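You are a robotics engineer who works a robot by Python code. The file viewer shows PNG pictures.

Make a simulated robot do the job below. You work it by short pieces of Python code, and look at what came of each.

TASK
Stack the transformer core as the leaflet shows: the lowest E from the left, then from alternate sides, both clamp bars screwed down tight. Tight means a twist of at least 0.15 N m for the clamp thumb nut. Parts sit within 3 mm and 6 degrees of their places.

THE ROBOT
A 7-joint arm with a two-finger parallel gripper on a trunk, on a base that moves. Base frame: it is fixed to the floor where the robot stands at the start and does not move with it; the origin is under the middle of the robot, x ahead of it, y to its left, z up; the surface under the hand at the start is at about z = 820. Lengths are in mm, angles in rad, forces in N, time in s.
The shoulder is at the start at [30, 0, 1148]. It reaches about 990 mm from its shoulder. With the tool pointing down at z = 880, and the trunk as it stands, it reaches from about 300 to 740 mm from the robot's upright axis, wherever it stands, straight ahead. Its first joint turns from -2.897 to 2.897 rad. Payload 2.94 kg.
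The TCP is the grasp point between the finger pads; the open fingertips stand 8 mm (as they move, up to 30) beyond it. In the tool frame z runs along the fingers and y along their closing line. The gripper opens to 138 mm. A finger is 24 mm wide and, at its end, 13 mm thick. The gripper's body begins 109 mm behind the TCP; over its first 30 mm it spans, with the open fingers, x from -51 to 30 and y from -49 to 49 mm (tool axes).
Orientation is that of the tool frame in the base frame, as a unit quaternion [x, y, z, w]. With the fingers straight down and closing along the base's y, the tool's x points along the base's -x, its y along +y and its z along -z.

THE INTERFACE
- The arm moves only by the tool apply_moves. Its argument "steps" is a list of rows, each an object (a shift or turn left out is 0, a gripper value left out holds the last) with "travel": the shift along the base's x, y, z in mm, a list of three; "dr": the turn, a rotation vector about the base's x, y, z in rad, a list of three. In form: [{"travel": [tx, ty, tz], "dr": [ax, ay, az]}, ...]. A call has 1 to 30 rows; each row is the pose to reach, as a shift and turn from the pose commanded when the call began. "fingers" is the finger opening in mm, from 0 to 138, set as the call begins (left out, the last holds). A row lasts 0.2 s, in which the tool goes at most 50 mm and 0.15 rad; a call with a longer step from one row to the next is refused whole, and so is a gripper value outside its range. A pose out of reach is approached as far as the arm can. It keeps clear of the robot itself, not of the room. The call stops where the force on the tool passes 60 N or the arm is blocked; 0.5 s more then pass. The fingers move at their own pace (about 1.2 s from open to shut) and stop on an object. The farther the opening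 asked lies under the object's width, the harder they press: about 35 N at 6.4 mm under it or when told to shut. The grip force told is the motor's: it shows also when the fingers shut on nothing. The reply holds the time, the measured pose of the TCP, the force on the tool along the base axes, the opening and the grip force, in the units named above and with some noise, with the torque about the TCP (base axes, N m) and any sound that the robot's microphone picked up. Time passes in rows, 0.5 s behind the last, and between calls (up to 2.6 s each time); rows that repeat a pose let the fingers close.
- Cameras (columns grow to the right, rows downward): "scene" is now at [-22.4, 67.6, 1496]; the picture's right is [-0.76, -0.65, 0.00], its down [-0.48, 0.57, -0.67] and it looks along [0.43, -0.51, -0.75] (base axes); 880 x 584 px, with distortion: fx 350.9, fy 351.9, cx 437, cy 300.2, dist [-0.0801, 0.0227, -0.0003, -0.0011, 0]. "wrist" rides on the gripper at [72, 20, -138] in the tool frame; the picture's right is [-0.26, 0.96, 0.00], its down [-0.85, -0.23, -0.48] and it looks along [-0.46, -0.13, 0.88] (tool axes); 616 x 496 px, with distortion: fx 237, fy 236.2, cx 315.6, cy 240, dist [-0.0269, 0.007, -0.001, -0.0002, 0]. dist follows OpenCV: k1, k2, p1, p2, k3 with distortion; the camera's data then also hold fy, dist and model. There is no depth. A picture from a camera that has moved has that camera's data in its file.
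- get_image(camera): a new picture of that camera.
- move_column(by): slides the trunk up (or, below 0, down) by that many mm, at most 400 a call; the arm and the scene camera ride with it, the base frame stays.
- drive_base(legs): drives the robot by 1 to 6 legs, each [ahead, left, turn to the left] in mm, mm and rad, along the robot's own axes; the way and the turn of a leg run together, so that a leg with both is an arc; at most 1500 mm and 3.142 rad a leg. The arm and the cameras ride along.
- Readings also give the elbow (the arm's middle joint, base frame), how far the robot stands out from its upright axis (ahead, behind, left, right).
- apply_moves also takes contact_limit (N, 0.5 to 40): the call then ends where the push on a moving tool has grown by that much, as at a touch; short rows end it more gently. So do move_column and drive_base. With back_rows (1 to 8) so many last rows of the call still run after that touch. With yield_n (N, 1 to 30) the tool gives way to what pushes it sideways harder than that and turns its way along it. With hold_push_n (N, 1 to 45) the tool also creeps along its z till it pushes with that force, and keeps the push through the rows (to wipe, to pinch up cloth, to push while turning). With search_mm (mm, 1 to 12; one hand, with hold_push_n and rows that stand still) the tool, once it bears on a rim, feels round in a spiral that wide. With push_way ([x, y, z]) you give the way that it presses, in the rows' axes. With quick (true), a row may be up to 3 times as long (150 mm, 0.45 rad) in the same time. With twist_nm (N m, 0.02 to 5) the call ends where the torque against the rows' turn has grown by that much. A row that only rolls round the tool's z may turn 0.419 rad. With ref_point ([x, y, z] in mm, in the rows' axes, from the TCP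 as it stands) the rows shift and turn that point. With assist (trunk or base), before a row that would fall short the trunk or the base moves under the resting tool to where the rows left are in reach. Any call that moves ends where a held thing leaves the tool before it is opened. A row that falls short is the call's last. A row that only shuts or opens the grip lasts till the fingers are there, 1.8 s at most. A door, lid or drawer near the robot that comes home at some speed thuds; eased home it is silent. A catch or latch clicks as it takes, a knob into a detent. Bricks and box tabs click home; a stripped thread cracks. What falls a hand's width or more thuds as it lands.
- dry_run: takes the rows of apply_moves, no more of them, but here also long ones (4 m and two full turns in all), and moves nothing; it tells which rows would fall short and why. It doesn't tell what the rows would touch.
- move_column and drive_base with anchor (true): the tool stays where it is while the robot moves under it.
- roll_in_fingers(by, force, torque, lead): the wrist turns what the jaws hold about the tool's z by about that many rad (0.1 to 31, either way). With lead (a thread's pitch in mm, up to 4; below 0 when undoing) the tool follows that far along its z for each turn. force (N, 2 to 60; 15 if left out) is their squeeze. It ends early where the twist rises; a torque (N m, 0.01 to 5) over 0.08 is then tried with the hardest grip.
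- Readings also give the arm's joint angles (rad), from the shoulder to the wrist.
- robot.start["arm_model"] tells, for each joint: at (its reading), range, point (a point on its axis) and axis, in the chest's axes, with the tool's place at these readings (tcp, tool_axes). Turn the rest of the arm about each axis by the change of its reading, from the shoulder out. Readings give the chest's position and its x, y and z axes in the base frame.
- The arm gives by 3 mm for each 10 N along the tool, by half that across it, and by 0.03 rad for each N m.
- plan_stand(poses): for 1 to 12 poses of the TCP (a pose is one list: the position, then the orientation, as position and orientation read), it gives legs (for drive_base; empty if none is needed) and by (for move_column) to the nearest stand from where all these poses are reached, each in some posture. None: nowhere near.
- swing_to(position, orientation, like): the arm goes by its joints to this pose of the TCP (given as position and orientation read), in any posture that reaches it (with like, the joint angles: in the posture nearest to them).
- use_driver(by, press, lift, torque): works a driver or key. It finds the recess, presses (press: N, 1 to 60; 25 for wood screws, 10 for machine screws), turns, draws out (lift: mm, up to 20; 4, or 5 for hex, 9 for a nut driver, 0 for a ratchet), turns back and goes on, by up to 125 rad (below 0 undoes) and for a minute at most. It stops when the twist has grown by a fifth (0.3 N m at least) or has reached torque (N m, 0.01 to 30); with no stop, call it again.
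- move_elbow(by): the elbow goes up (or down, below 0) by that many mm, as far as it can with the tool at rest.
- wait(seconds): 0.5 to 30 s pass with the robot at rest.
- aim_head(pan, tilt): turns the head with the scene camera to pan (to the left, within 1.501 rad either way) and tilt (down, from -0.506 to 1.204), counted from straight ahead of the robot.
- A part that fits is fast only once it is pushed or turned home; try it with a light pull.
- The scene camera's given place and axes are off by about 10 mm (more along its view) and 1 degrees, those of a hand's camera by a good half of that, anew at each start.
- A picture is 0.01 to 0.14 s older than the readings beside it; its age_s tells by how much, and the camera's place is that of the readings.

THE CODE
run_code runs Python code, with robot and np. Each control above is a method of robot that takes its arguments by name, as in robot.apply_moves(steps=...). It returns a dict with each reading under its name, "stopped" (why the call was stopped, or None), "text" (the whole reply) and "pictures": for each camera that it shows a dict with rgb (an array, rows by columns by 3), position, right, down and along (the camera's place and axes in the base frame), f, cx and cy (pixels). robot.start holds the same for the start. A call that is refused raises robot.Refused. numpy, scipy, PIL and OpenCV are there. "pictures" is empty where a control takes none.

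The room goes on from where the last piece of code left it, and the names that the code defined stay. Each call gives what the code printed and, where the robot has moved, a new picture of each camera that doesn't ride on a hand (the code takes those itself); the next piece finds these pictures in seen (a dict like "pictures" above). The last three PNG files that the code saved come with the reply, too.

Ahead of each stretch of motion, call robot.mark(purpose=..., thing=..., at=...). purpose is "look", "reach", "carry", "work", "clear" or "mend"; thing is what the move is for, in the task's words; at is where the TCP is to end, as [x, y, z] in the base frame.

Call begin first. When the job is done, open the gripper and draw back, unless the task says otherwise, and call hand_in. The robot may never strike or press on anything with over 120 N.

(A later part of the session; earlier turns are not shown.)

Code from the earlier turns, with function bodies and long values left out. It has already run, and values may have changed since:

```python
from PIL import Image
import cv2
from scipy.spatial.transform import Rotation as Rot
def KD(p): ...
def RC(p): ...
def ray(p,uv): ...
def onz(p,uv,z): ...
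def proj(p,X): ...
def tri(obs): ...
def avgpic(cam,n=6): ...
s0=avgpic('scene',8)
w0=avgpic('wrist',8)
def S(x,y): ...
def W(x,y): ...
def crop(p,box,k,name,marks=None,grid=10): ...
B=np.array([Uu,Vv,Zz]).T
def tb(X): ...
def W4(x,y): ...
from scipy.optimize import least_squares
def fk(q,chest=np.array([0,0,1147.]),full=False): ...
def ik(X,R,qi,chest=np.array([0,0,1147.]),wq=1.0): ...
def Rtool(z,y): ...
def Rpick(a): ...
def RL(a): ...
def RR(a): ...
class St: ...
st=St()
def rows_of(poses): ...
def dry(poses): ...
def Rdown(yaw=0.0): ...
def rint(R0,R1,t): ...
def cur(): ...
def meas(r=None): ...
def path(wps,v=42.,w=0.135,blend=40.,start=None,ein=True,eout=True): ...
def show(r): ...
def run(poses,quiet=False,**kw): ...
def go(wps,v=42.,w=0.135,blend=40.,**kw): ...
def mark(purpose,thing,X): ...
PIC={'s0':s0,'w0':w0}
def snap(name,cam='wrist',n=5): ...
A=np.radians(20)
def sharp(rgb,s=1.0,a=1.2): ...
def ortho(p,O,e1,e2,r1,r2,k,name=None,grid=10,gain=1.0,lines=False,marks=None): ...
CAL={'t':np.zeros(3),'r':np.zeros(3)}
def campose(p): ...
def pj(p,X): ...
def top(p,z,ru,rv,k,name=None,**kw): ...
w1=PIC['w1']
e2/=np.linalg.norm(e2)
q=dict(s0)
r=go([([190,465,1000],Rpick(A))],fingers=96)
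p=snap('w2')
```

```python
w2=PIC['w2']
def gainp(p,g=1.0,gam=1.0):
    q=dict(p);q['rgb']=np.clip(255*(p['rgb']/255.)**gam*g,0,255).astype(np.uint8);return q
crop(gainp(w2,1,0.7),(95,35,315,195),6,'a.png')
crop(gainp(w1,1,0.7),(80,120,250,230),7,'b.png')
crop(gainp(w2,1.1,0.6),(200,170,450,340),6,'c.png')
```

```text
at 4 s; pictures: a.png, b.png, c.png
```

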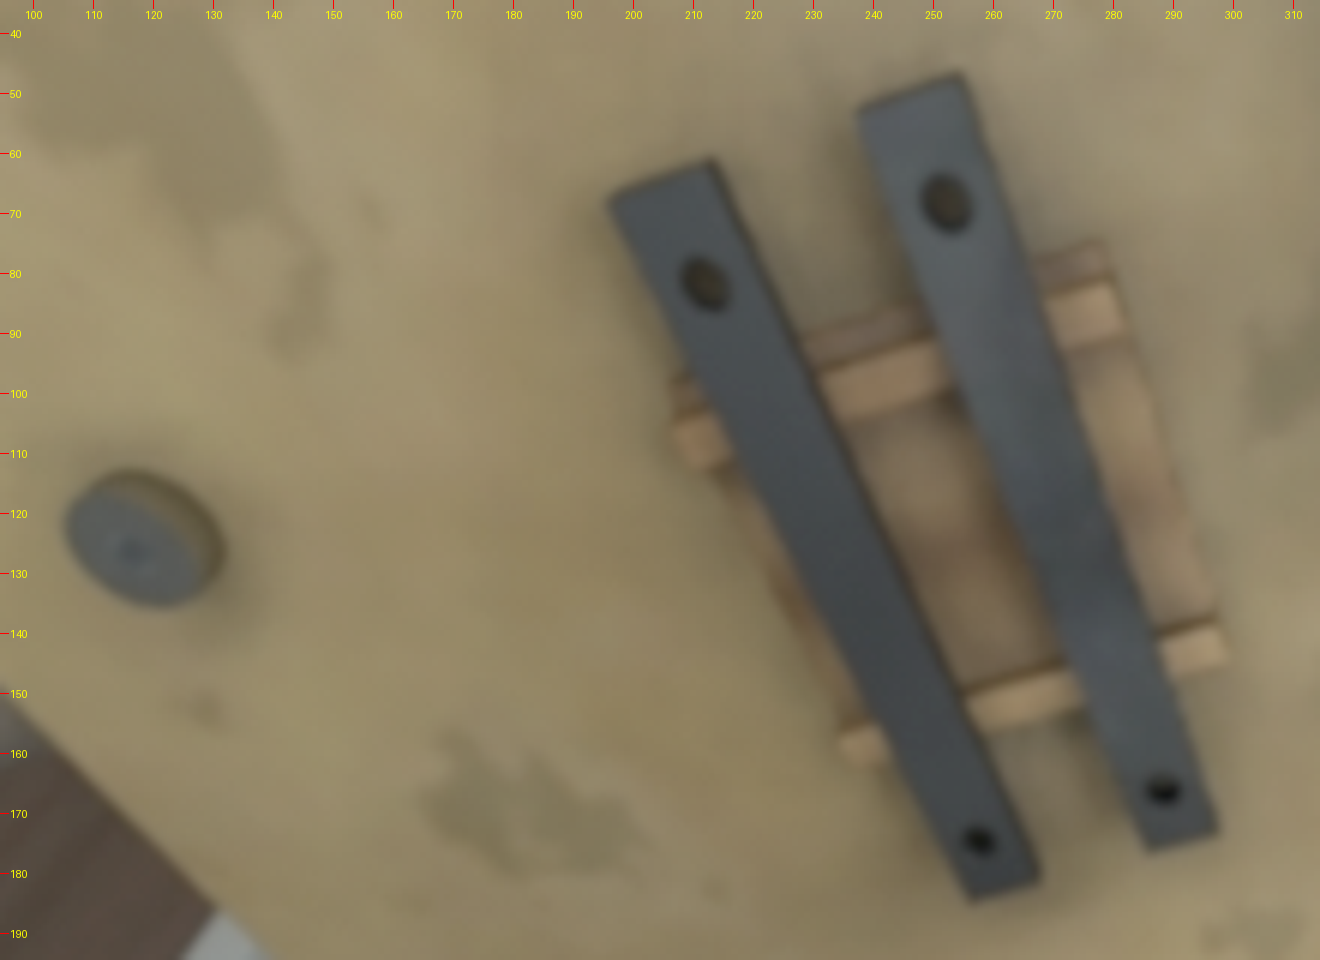

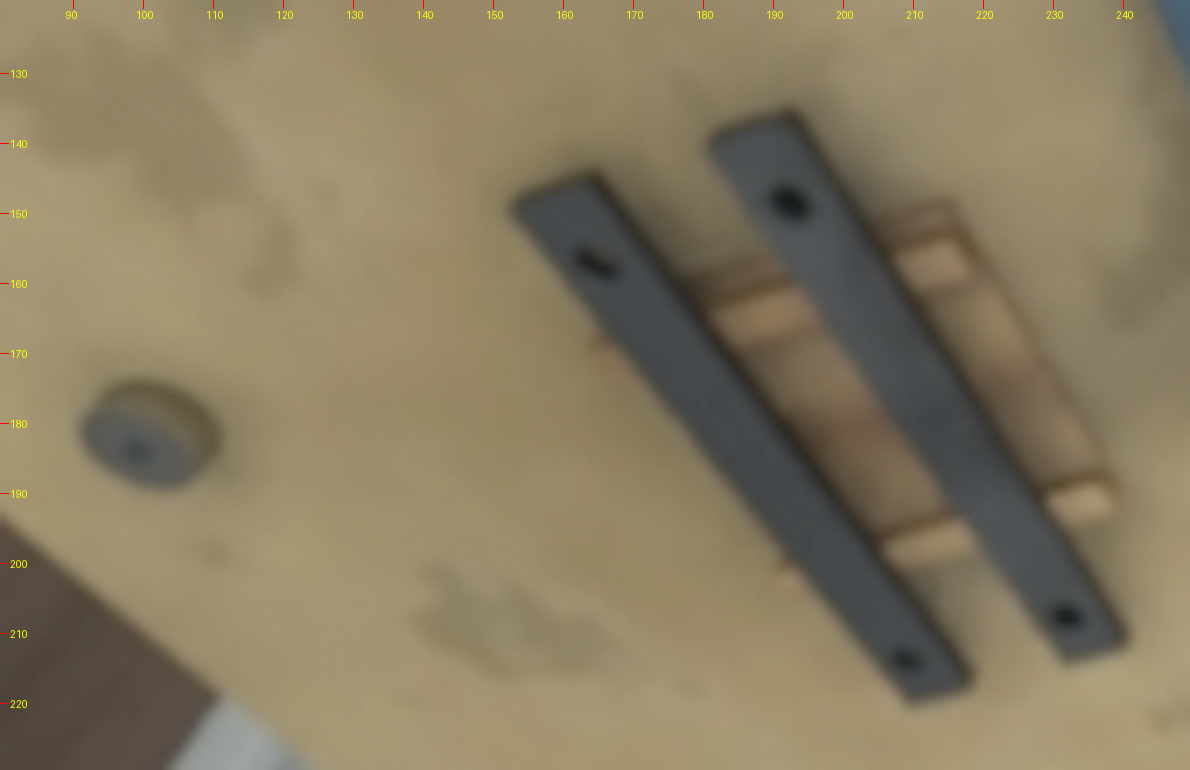

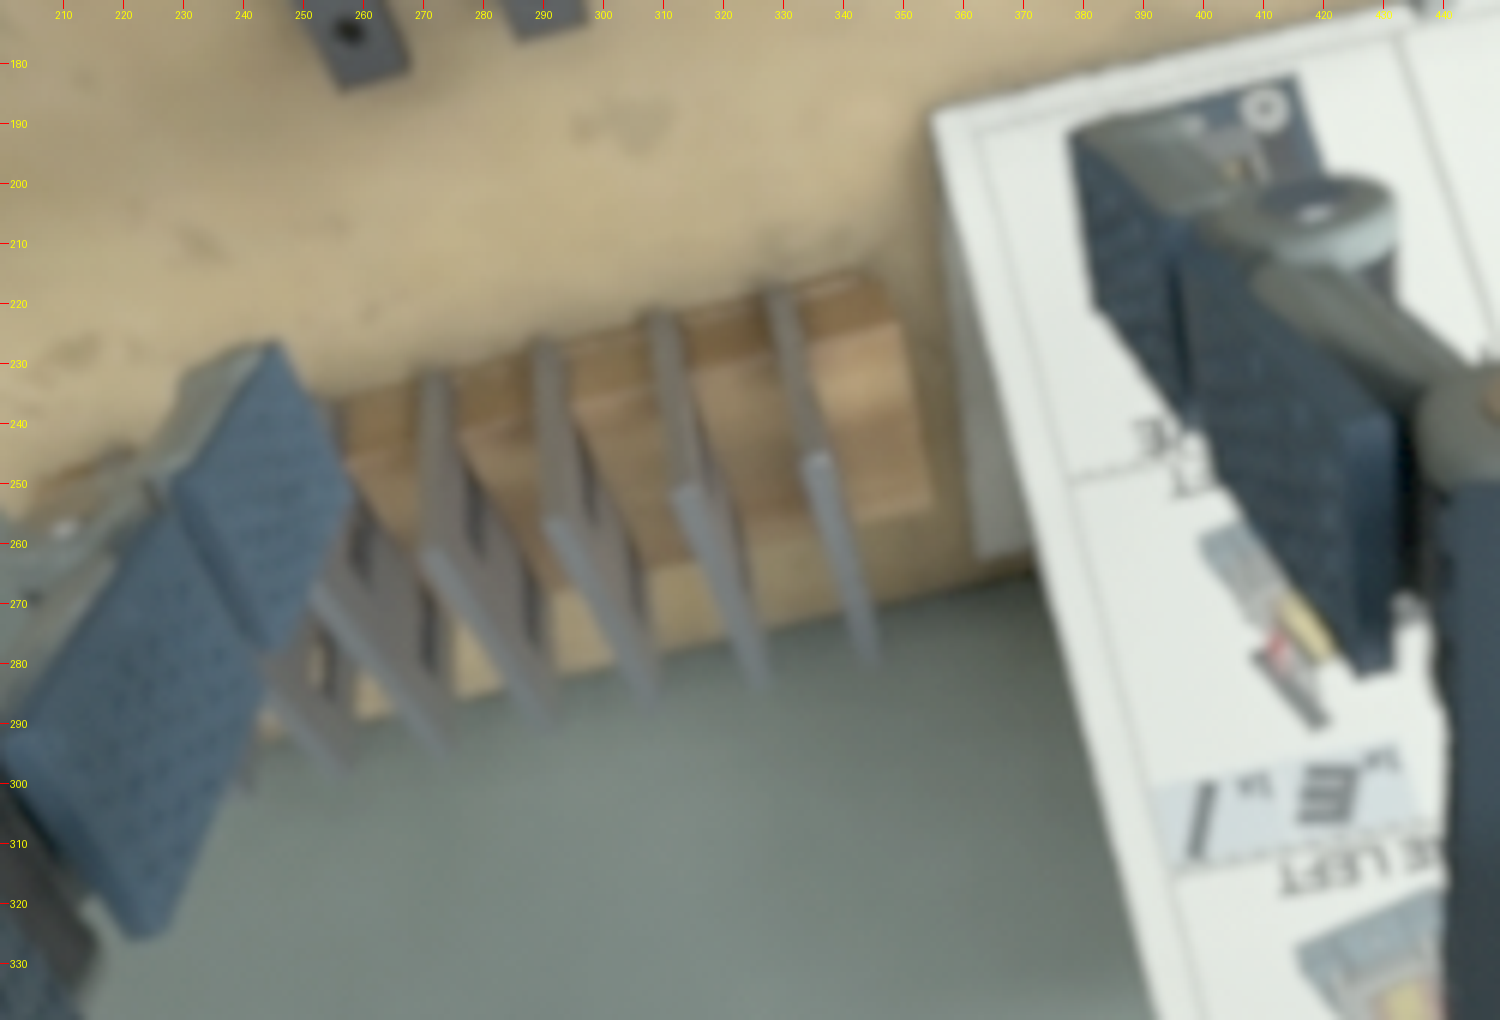

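```python
def C(box,k): return lambda x,y:(box[0]+x/k-.5,box[1]+y/k-.5)
OBS={}
def add(pic,box,k,**d):
    f=C(box,k)
    for n,xy in d.items(): OBS.setdefault(n,{})[pic]=f(*xy)
add('w2',(95,35),6,b2f=(705,283),b1f=(946,203),b2b=(979,840),b1b=(1164,790),nutR=(133,551),b1FR=(858,110),b1BR=(1147,852),b1BL=(1220,833),b2FR=(606,200),b2BR=(970,902))
add('w1',(80,120),7,b2f=(597,263),b1f=(790,202),b2b=(905,661),b1b=(1067,615),nutR=(137,451),b1FR=(708,143),b1BR=(1065,664),b1BL=(1131,645),b2FR=(510,205),b2BR=(910,707))
add('w0',(160,90),4,b2f=(404,345),b1f=(468,369),b2b=(360,501),b1b=(421,521),nutR=(207,286),lfBR=(504,638),nutB=(728,645),nutC=(592,613),scF=(737,427),scFL=(828,409),scFR=(639,333),scBR=(561,526),cFL=(775,522),cFR=(700,495),cBR=(648,597),cBL=(724,624),sFLt=(813,499),sFRt=(694,456),plFR=(630,307),plFL=(850,395),plBR=(541,529),pedBR=(582,580))
add('w1',(210,10),6,lfBR=(494,1267),nutB=(968,1010),scF=(527,498),scFL=(830,181),scFR=(154,402),cFL=(765,790),cFR=(438,877),cBR=(562,1207),cBL=(826,1140),sFLt=(820,624),sFRt=(310,775),sBRt=(545,1325),sBLt=(904,1238),plFR=(68,345),plFL=(884,72),plBR=(466,1178),plBL=(953,897),pedBR=(386,1050),pedBL=(925,1060),pedFL=(836,315),pedFR=(183,528),pedFRi=(348,470),pedFLi=(667,375))
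add('w2',(330,0),6,scBR=(148,746),nutC=(372,937),cBR=(750,797),sBRt=(657,1017),plBR=(90,812),pedBR=(336,903))
add('w2',(200,170),6,lfBR=(931,113),E1f=(818,458),E2f=(686,488),E3f=(556,520),E4f=(432,550),E1b=(871,667),E2b=(762,690),E3b=(650,708))
add('s0',(390,270),10,nutB=(90,384),scF=(532,706),scFL=(272,984),scFR=(819,877),cFL=(408,446),cFR=(620,408),cBR=(543,192),cBL=(339,226),plFR=(880,912),plFL=(233,1045),plBL=(115,495),pedFL=(320,775),pedFR=(780,686),pedBR=(620,236),pedBL=(203,314),pedFLi=(438,752),pedFRi=(660,710),sBRt=(565,92),sBLt=(276,146),b1b=(965,266),lfBR=(605,158))
add('s0',(440,215),12,E1f=(285,488),E2f=(425,465),E3f=(558,441),E4f=(695,422),E1b=(172,228),E2b=(305,208),E3b=(436,190))
def ray2(p,uv):
    K,D=KD(p)
    n=cv2.undistortPointsIter(np.array([[uv]],float),K,D,None,None,(cv2.TERM_CRITERIA_COUNT|cv2.TERM_CRITERIA_EPS,100,1e-9))[0,0]
    o,R=campose(p);d=R@np.array([n[0],n[1],1]);return o,d/np.linalg.norm(d)
def tri2(obs):
    A_=np.zeros((3,3));b=np.zeros(3)
    for p,uv in obs:
        o,d=ray2(p,uv);M=np.eye(3)-np.outer(d,d);A_+=M;b+=M@o
    return np.linalg.solve(A_,b)
def onp(p,uv,ax,val):
    o,d=ray2(p,uv);return o+d*(val-o[ax])/d[ax]
# automatic matches on planes
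def gmask(p):
    m=np.ones(p['rgb'].shape[:2],np.uint8)
    if m.shape[1]==616:
        cv2.fillPoly(m,[np.array([(0,496),(0,440),(80,400),(90,330),(150,260),(210,220),(300,215),(330,180),(420,175),(500,185),(590,230),(590,350),(616,380),(616,496)])],0)
        if p.get('open',138)>130: cv2.fillPoly(m,[np.array([(235,215),(235,290),(200,395),(410,365),(465,365),(470,300),(410,240),(410,170),(300,170)])],1)
        elif p.get('open',138)>90: cv2.fillPoly(m,[np.array([(265,215),(265,270),(230,395),(410,365),(430,365),(415,290),(372,225),(372,170),(300,170)])],1);cv2.fillPoly(m,[np.array([(490,150),(500,360),(616,360),(616,150)])],1)
    m[:3]=0;m[-3:]=0;m[:,:3]=0;m[:,-3:]=0
    return m
def rect(p,O,e1,e2,r1,r2,k=1.):
    a=np.arange(r1[0],r1[1],1/k);b=np.arange(r2[0],r2[1],1/k);AA,BB=np.meshgrid(a,b)
    X=(np.array(O,float)+AA[...,None]*np.array(e1,float)+BB[...,None]*np.array(e2,float)).reshape(-1,3)
    uv=pj(p,X).reshape(*AA.shape,2).astype(np.float32)
    o,R=campose(p);c=(X-o)@R;ok=((c[:,2]>1)&(np.hypot(c[:,0],c[:,1])<2.0*c[:,2])).reshape(AA.shape)
    g=cv2.cvtColor(p['rgb'],cv2.COLOR_RGB2GRAY).astype(np.float32)
    return cv2.remap(g,uv[...,0],uv[...,1],cv2.INTER_CUBIC),cv2.remap(p.get('mask',gmask(p)),uv[...,0],uv[...,1],cv2.INTER_NEAREST)*ok
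def automatch(tag,ref,others,O,e1,e2,r1,r2,centres,h=20,sr=10,thr=0.9,blur=1.5):
    G,M=rect(PIC[ref],O,e1,e2,r1,r2);G=cv2.GaussianBlur(G,(0,0),blur);cnt={}
    P=lambda a,b:np.array(O,float)+a*np.array(e1,float)+b*np.array(e2,float)
    for o in others:
        G2,M2=rect(PIC[o],O,e1,e2,r1,r2);G2=cv2.GaussianBlur(G2,(0,0),blur);cnt[o]=0
        for (a,b) in centres:
            x,y=int(a-r1[0]),int(b-r2[0])
            if min(x,y)<h+sr or x+h+sr>=G.shape[1] or y+h+sr>=G.shape[0]: continue
            if not M[y-h:y+h+1,x-h:x+h+1].all() or not M2[y-h:y+h+1,x-h:x+h+1].all(): continue
            c=cv2.matchTemplate(G2[y-h-sr:y+h+sr+1,x-h-sr:x+h+sr+1],G[y-h:y+h+1,x-h:x+h+1],cv2.TM_CCOEFF_NORMED)
            j,i=np.unravel_index(c.argmax(),c.shape)
            if c[j,i]<thr or min(i,j)==0 or max(i,j)==2*sr: continue
            H=np.array([[c[j,i+1]-2*c[j,i]+c[j,i-1],(c[j+1,i+1]+c[j-1,i-1]-c[j+1,i-1]-c[j-1,i+1])/4],[0,c[j+1,i]-2*c[j,i]+c[j-1,i]]]);H[1,0]=H[0,1]
            ev=np.linalg.eigvalsh(-H)
            if ev[0]<0.15*ev[1]: continue
            d=-np.linalg.solve(H,[(c[j,i+1]-c[j,i-1])/2,(c[j+1,i]-c[j-1,i])/2])+[i-sr,j-sr]
            n='%s_%d_%d'%(tag,a,b)
            OBS.setdefault(n,{}).setdefault(ref,tuple(pj(PIC[ref],P(a,b))[0]));OBS[n][o]=tuple(pj(PIC[o],P(a+d[0],b+d[1]))[0]);cnt[o]+=1
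    return cnt
LC=[(a,b) for a in range(-220,120,50) for b in range(45,270,42)]
print(automatch('L','s0',['w0','w1','w2'],[0,579,820],[1,0,0],e2,(-290,160),(0,310),LC,h=22,thr=0.88,blur=2))
from scipy.sparse import lil_matrix
PTS={}
def BA(verbose=True,sp=0.4,sr=0.0015,fing=None):
    names=[n for n in OBS if len(OBS[n])>=2]
    pics=sorted({p for n in names for p in OBS[n]})
    X0=np.array([tri2([(PIC[p],uv) for p,uv in OBS[n].items()]) for n in names])
    idx={p:[(i,OBS[n][p]) for i,n in enumerate(names) if p in OBS[n]] for p in pics}
    I={p:np.array([a for a,b in idx[p]]) for p in pics};UV={p:np.array([b for a,b in idx[p]]) for p in pics}
    npz=12+6*len(pics)
    def setc(x): CAL.update(t=x[0:3],r=x[3:6]/300,st=x[6:9],sr=x[9:12]/300)
    def f(x,det=False):
        setc(x);X=x[npz:].reshape(-1,3);res=[];dd={}
        for j,p in enumerate(pics):
            d=x[12+6*j:18+6*j];o,_=campose(PIC[p])
            Xp=(X[I[p]]-o-d[:3])@Rot.from_rotvec(d[3:]/300).as_matrix()+o
            e=pj(PIC[p],Xp)-UV[p];dd[p]=e;res.append(e.ravel()/0.4);res.append(np.r_[d[:3]/sp,d[3:]/300/sr])
        res.append(np.r_[x[0:3]/5,x[3:6]/300/0.008,x[6:9]/10,x[9:12]/300/0.017])
        if fing: res.append(fing())
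        return dd if det else np.concatenate(res)
    x0=np.r_[CAL['t'],CAL['r']*300,CAL.get('st',np.zeros(3)),CAL.get('sr',np.zeros(3))*300,np.zeros(6*len(pics)),X0.ravel()]
    s=least_squares(f,x0,loss='soft_l1',f_scale=1.5,max_nfev=25)
    dd=f(s.x,True);cov=np.linalg.inv(s.jac.T@s.jac);sd=np.sqrt(np.diag(cov))
    for i,n in enumerate(names): PTS[n]=s.x[npz+3*i:npz+3*i+3]
    print('cal t',CAL['t'],'+-',sd[:3],'r mrad',CAL['r']*1e3,'+-',sd[3:6]/.3,'scene',CAL['st'],CAL['sr']*1e3)
    for j,p in enumerate(pics):
        print(p,len(dd[p]),'rms %.2f'%np.sqrt((dd[p]**2).mean()),s.x[12+6*j:18+6*j],[(names[I[p][k]],dd[p][k].round(1).tolist()) for k in range(len(dd[p])) if np.abs(dd[p][k]).max()>1.2])
    if verbose:
        for i,n in enumerate(names):
            if '_' not in n: print(n,PTS[n],sd[npz+3*i:npz+3*i+3])
BA()
```

```text
{'w0': 34, 'w1': 16, 'w2': 6}
cal t [-2.47 -0.79  2.25] +- [3.09 2.92 4.04] r mrad [-2.55  7.87  0.93] +- [4.05 3.29 4.57] scene [ -3.08  -9.22 -13.14] [-10.79   4.24   5.32]
s0 62 rms 0.14 [-0.   -0.    0.02 -0.02  0.01 -0.02] []
w0 56 rms 0.29 [ 0.04  0.03 -0.09 -0.21 -0.19 -0.14] [('plBR', [-0.1, 2.4])]
w1 49 rms 3.91 [-0.11  0.02  0.25  0.02 -0.06  0.17] [('plBR', [-0.7, -30.0]), ('pedBR', [12.4, 21.1])]
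w2 30 rms 0.23 [ 0.07 -0.05 -0.17  0.34  0.09  0.02] [('pedBR', [-0.1, -1.6])]
b2f [257.83 393.84 839.68] [3.07 2.18 5.03]
b1f [218.21 394.27 838.34] [3.06 2.26 4.99]
b2b [257.89 497.   841.27] [3.02 2.45 5.17]
b1b [218.4  498.66 838.47] [2.97 2.52 5.12]
nutR [373.95 403.82 834.28] [3.18 2.06 5.09]
b1FR [225.42 380.46 838.28] [3.1  2.26 5.02]
b1BR [226.71 512.29 837.33] [3.04 2.78 5.36]
b1BL [210.9  514.   834.75] [3.01 2.79 5.33]
b2FR [266.87 380.76 836.66] [3.18 2.2  5.15]
b2BR [266.81 511.99 838.32] [3.21 2.86 5.56]
lfBR [140.85 569.82 824.11] [2.99 3.1  5.16]
nutB [ -6.79 516.29 832.1 ] [3.26 3.69 5.77]
nutC [ 91.23 523.38 837.38] [3.72 5.51 8.94]
scF [ 67.08 354.74 892.55] [3.14 2.57 5.31]
scFL [  4.13 339.33 828.11] [3.34 2.83 5.42]
scFR [131.29 339.2  826.41] [3.2 2.5 5.4]
scBR [133.81 467.13 846.19] [ 4.2   9.47 20.61]
cFL [ 44.42 376.6  961.79] [3.09 2.64 5.17]
cFR [ 88.5  373.62 966.41] [3.03 2.44 5.08]
cBR [ 89.52 437.92 961.82] [2.98 2.37 4.54]
cBL [ 44.59 439.61 959.78] [3.03 2.75 4.97]
sFLt [ 34.42 356.47 965.58] [3.17 2.76 5.93]
sFRt [ 98.89 355.97 967.19] [3.04 2.35 5.06]
plFR [141.87 327.14 826.26] [3.21 2.47 5.34]
plFL [ -7.21 327.67 825.24] [3.39 2.85 5.44]
plBR [134.43 525.48 745.94] [3.14 4.02 7.95]
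pedBR [118.01 470.03 905.6 ] [3.03 2.91 5.14]
sBRt [ 99.13 458.7  967.76] [2.96 2.36 4.54]
sBLt [ 35.09 459.32 966.62] [3.05 4.3  5.87]
plBL [ -6.68 487.02 824.2 ] [3.28 4.   6.44]
pedBL [ 17.6  473.55 901.94] [3.15 4.17 6.26]
pedFL [ 18.14 341.05 903.98] [3.22 2.65 5.23]
pedFR [117.45 342.18 901.32] [3.15 2.47 5.46]
pedFRi [ 90.8  341.3  902.74] [3.14 2.52 5.44]
pedFLi [ 42.8  342.1  902.73] [3.17 2.61 5.33]
E1f [186.6  609.03 888.78] [2.95 5.09 5.92]
E2f [218.66 608.   889.45] [3.18 6.71 6.95]
E3f [253.74 617.08 882.28] [ 4.35 10.38  9.62]
E4f [283.9  611.13 887.42] [ 7.53 16.28 14.32]
E1b [188.34 708.29 886.73] [3.04 6.05 5.78]
E2b [220.45 706.08 888.02] [3.16 6.75 6.11]
E3b [255.27 711.64 882.69] [3.54 7.93 6.71]
at 4 s; pictures: none, as the robot has not moved
```

```python
OBS['pedBR']['w1']=OBS['plBR'].pop('w1')
BA(False)
crop(s0,(185,300,305,430),9,'a.png')
crop(gainp(w1,1.2,0.55),(130,170,530,380),3.6,'b.png')
for uv in [(228,385),(238,418),(200,388),(258,392),(247,342),(272,347),(166,400)]:
    print(uv,onp(s0,uv,2,820),onp(s0,uv,2,850))
crop(gainp(seen['scene'],1,0.8),(430,90,590,290),6,'c.png')
```

```text
cal t [-2.64 -1.08  1.9 ] +- [3.09 2.92 4.  ] r mrad [-2.84  8.2   2.35] +- [4.07 3.28 4.59] scene [ -2.79  -8.75 -13.18] [-10.37   3.89   6.75]
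s0 62 rms 0.12 [-0.   -0.    0.02 -0.02  0.01 -0.02] []
w0 56 rms 0.21 [ 0.03  0.03 -0.07 -0.26 -0.19 -0.07] []
w1 48 rms 0.11 [-0.06  0.01  0.2   0.11 -0.04  0.12] []
w2 30 rms 0.11 [ 0.04 -0.04 -0.14  0.25  0.08 -0.02] []
(228, 385) [-413.05  395.52  820.  ] [-397.05  375.77  850.  ]
(238, 418) [-381.44  310.82  820.  ] [-366.81  294.75  850.  ]
(200, 388) [-475.13  401.49  820.  ] [-456.44  381.48  850.  ]
(258, 392) [-344.52  363.21  820.  ] [-331.49  344.86  850.  ]
(247, 342) [-383.12  506.84  820.  ] [-368.42  482.26  850.  ]
(272, 347) [-321.28  477.89  820.  ] [-309.27  454.57  850.  ]
(166, 400) [-545.36  387.22  820.  ] [-523.62  367.83  850.  ]
at 4 s; pictures: a.png, b.png, c.png
```

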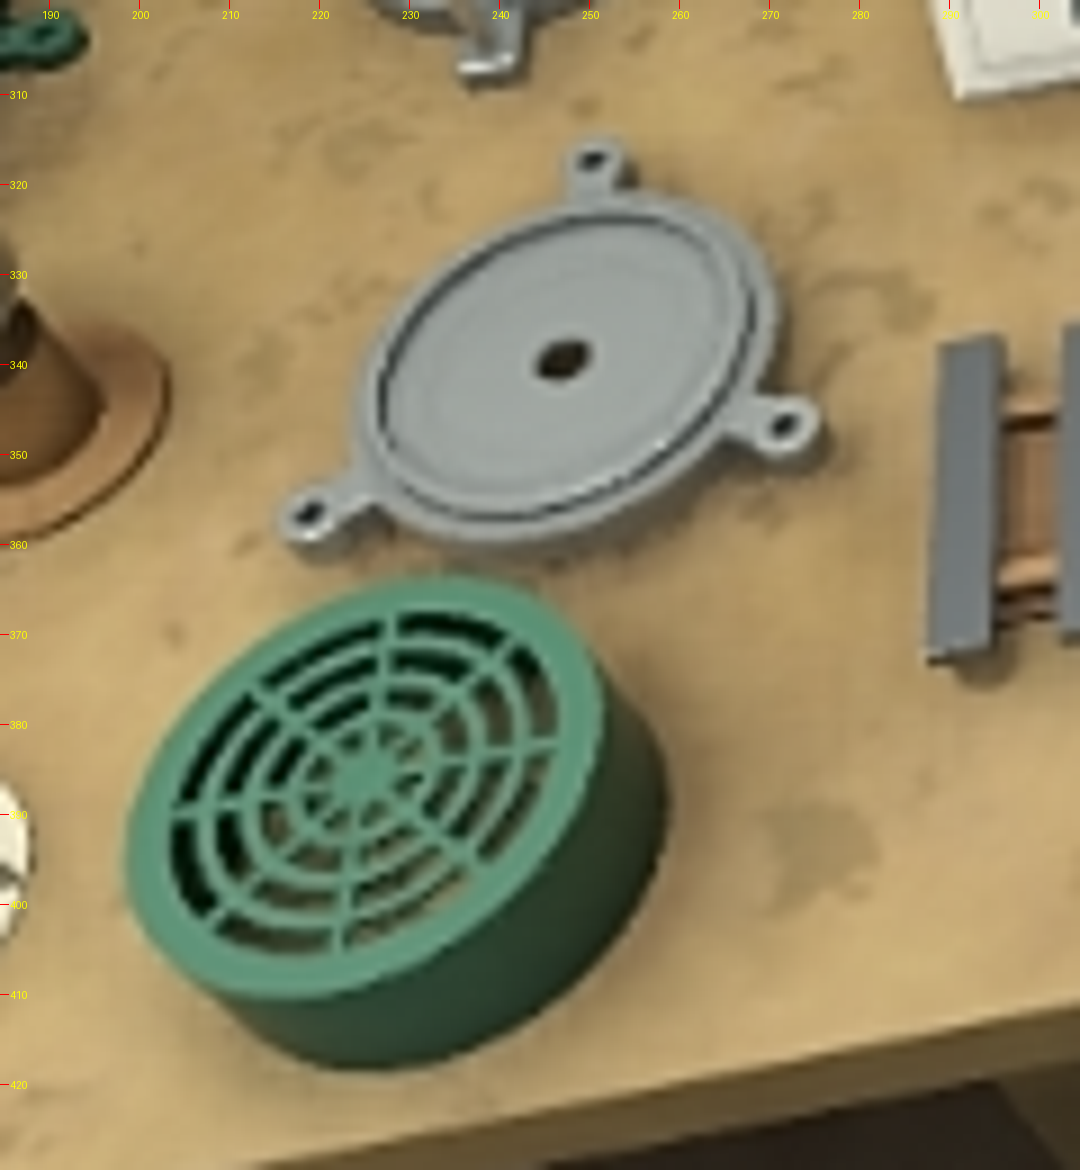

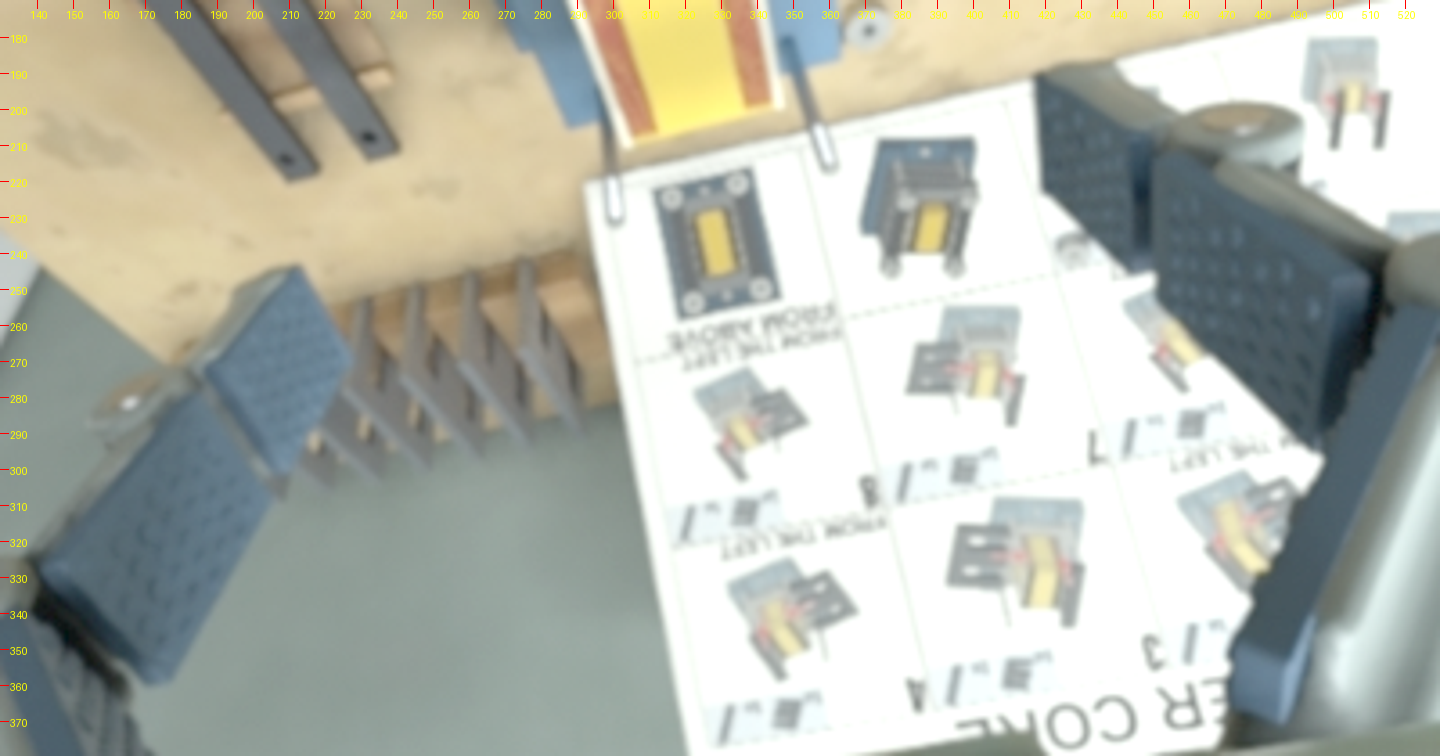

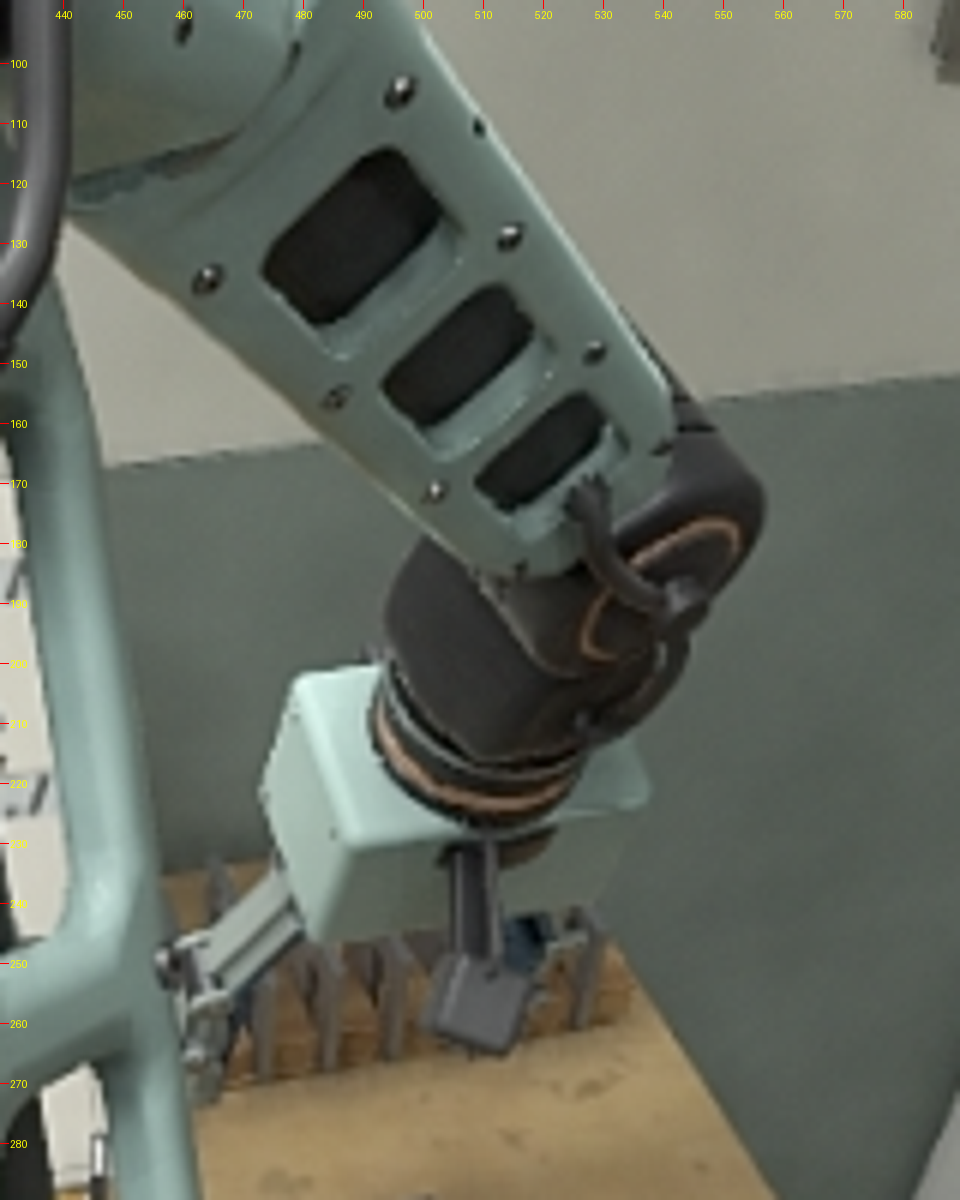

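```python
for n in ['nutB','nutC']: print(n,{k:pj(PIC[k],PTS[n])[0] for k in PIC})
crop(s0,(0,250,300,480),5,'a.png',grid=20)
ims=[top(PIC[k],830,(-350,450),(280,800),1.0,grid=50,gain=1.2) for k in ['s0','w0','w1','w2']]
o=Image.new('RGB',(1600,1040))
for i,im in enumerate(ims): o.paste(im,(i%2*800,i//2*520))
o.save('b.png')
crop(w0,(480,250,616,400),8,'c.png')
```

```text
nutB {'s0': array([398.74, 308.13]), 'w0': array([341.26, 250.51]), 'w1': array([371.17, 178.05]), 'w2': array([470.49, 127.14])}
nutC {'s0': array([435.91, 297.89]), 'w0': array([307.55, 242.42]), 'w1': array([312.24, 199.17]), 'w2': array([391.49, 155.87])}
at 4 s; pictures: a.png, b.png, c.png
```

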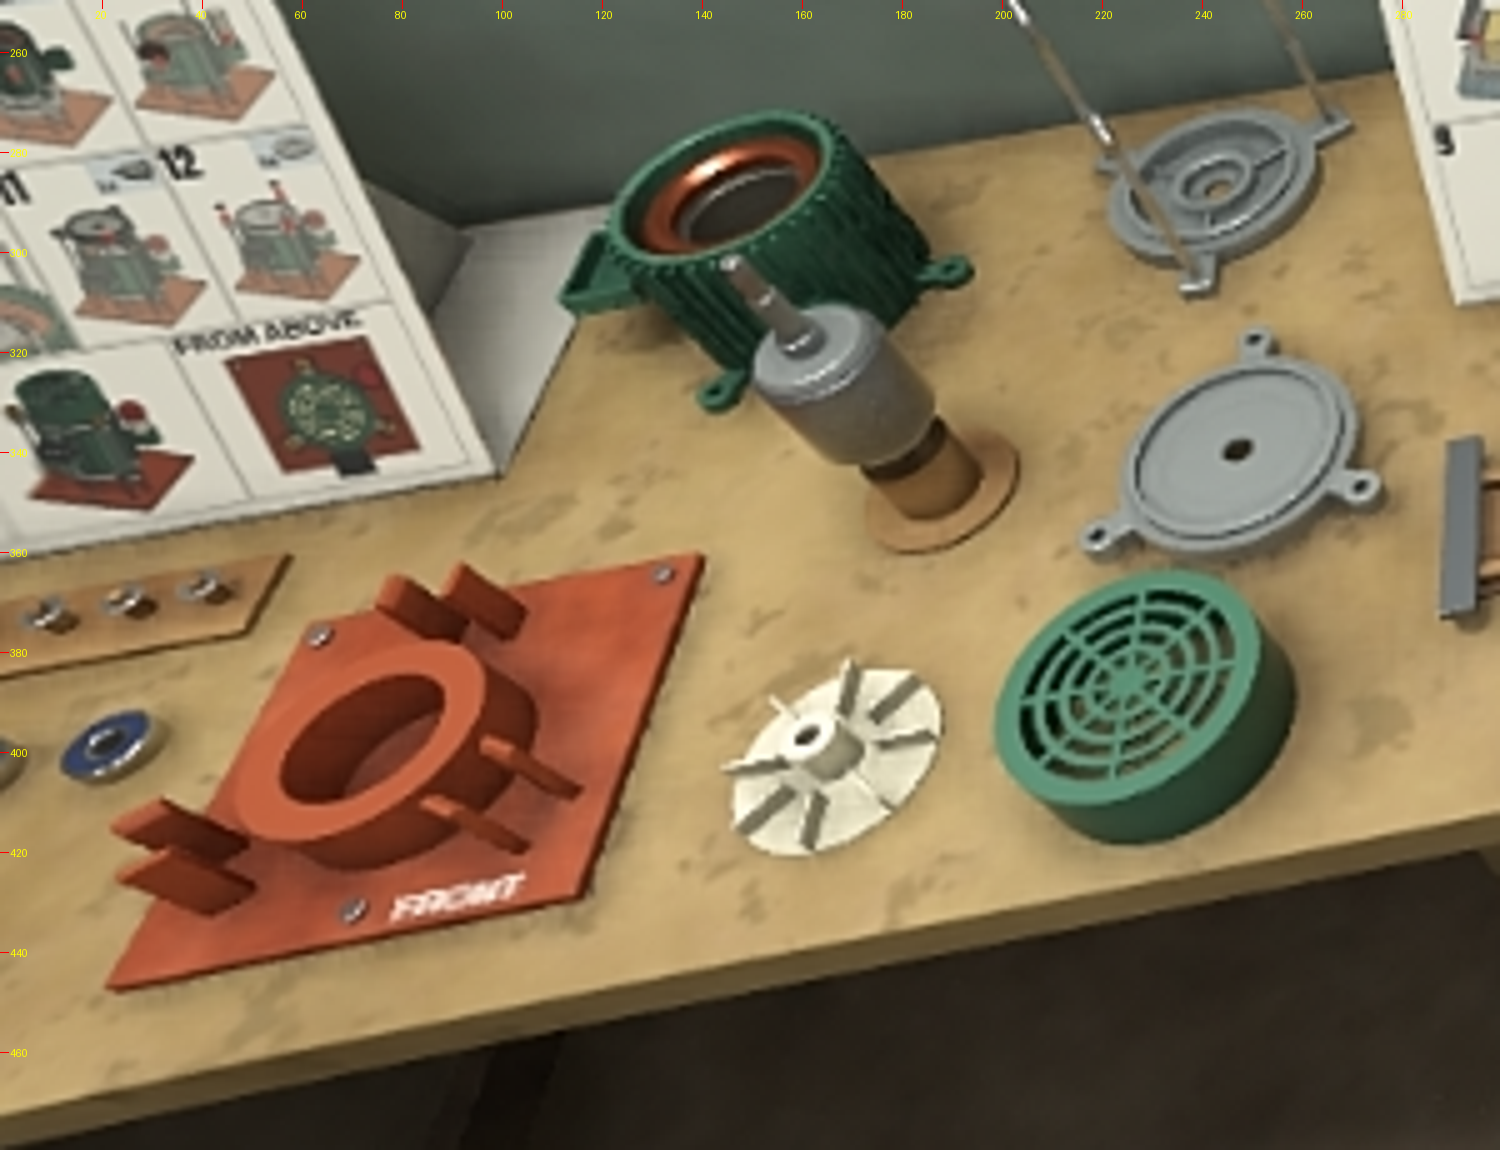

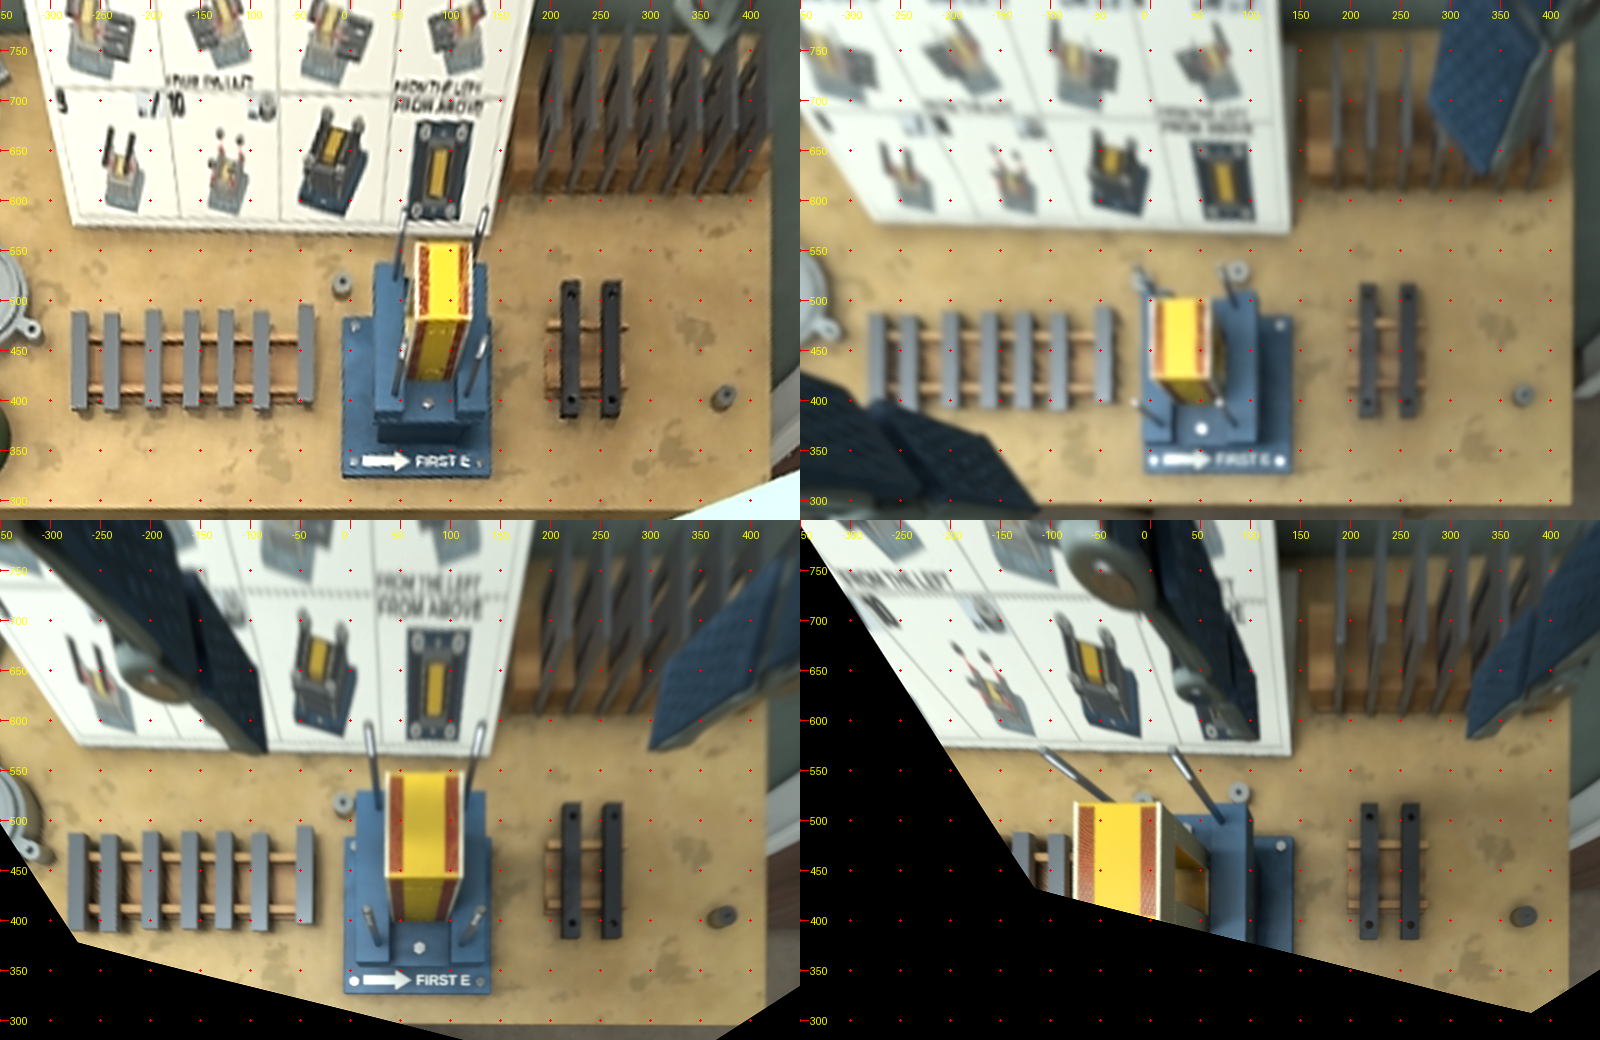

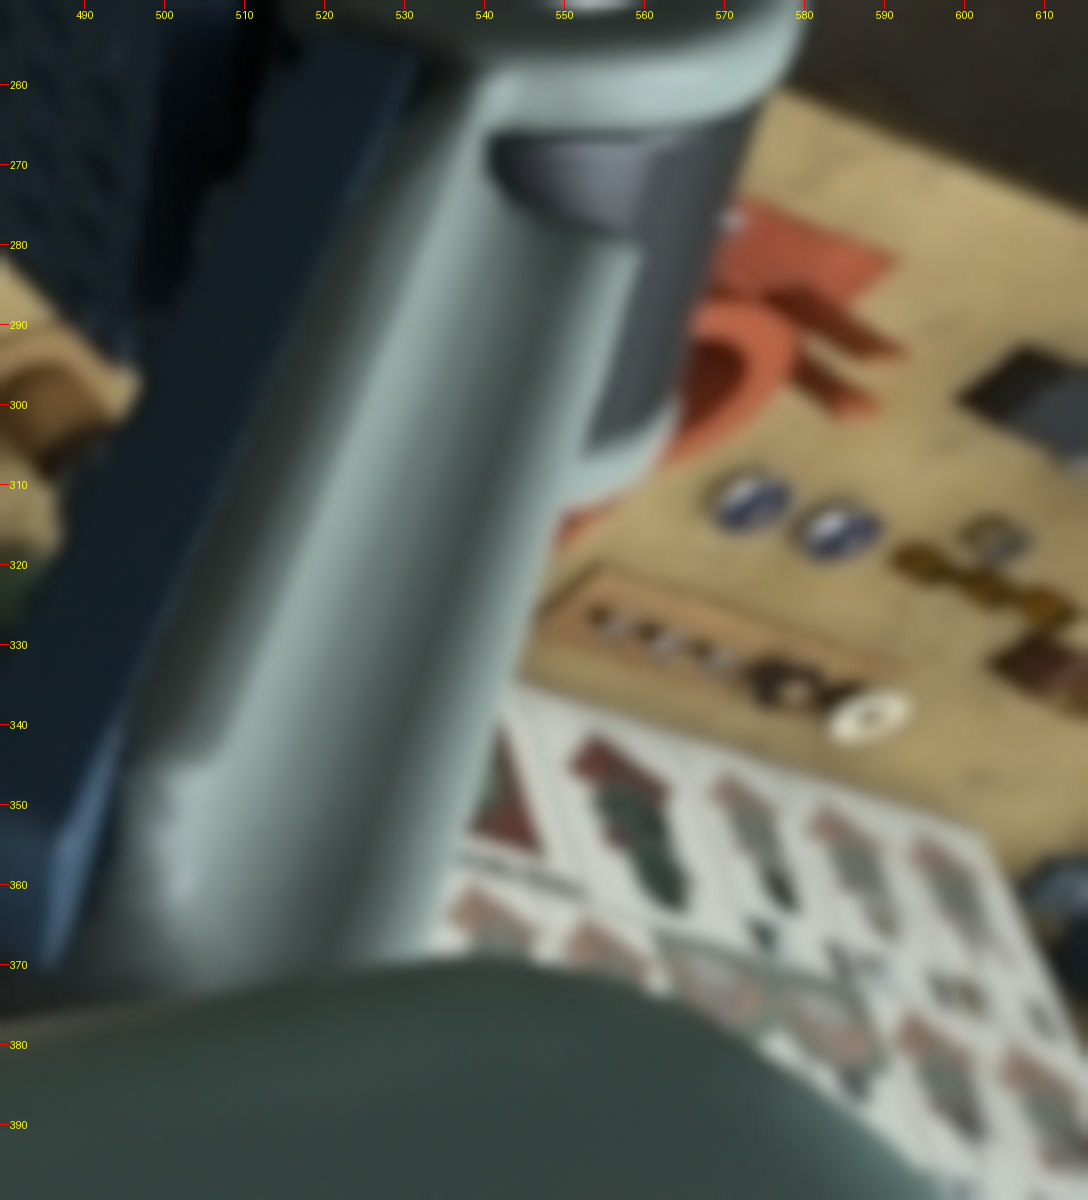

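```python
A=np.radians(15)
def tcp_for(tip,R,pr): return np.array(tip,float)-R[:,2]*pr
Xp=tcp_for([187.5,659,912],Rpick(A),30)
mark('reach','first E',Xp)
r=go([([192,600,985],Rpick(A)),(Xp,Rpick(A))],fingers=18,blend=60)
p=snap('w3'); crop(gainp(p,1.1,0.7),(0,0,616,496),2,'a.png',grid=20)
crop(gainp(p,1.2,0.6),(210,110,430,330),6,'b.png')
print(r['joint angles'],r['elbow'])
for k in ['w1','w2','w3']:
    X,R=PIC[k]['tcp'];print(R.T@(tb(PIC[k]['position'])-X),Rot.from_matrix(R.T@B.T@RC(PIC[k])).as_rotvec()*1000)
```

```text
t 5.9 X [187.8  652.36 940.6 ] dX [ 0.3   1.13 -0.38] dR [-0.007, 0.002, 0.001] F [0.2 0.4 1.5] T [-0.02  0.01  0.  ] open 17.6 grip 0.0 stop None
   | joints allow a turn about the tool's z of: [4.014, -3.142]
[0.515, 0.986, -0.838, 1.342, 0.974, 0.972, -0.913] [291.7, -172.2, 1327.7]
[  72.41   19.34 -139.45] [-346.27 -452.93 1795.61]
[  71.18   19.61 -139.29] [-347.59 -454.24 1793.04]
[  74.24   18.36 -138.37] [-345.18 -452.98 1792.26]
at 6 s; pictures: scene, a.png, b.png
```

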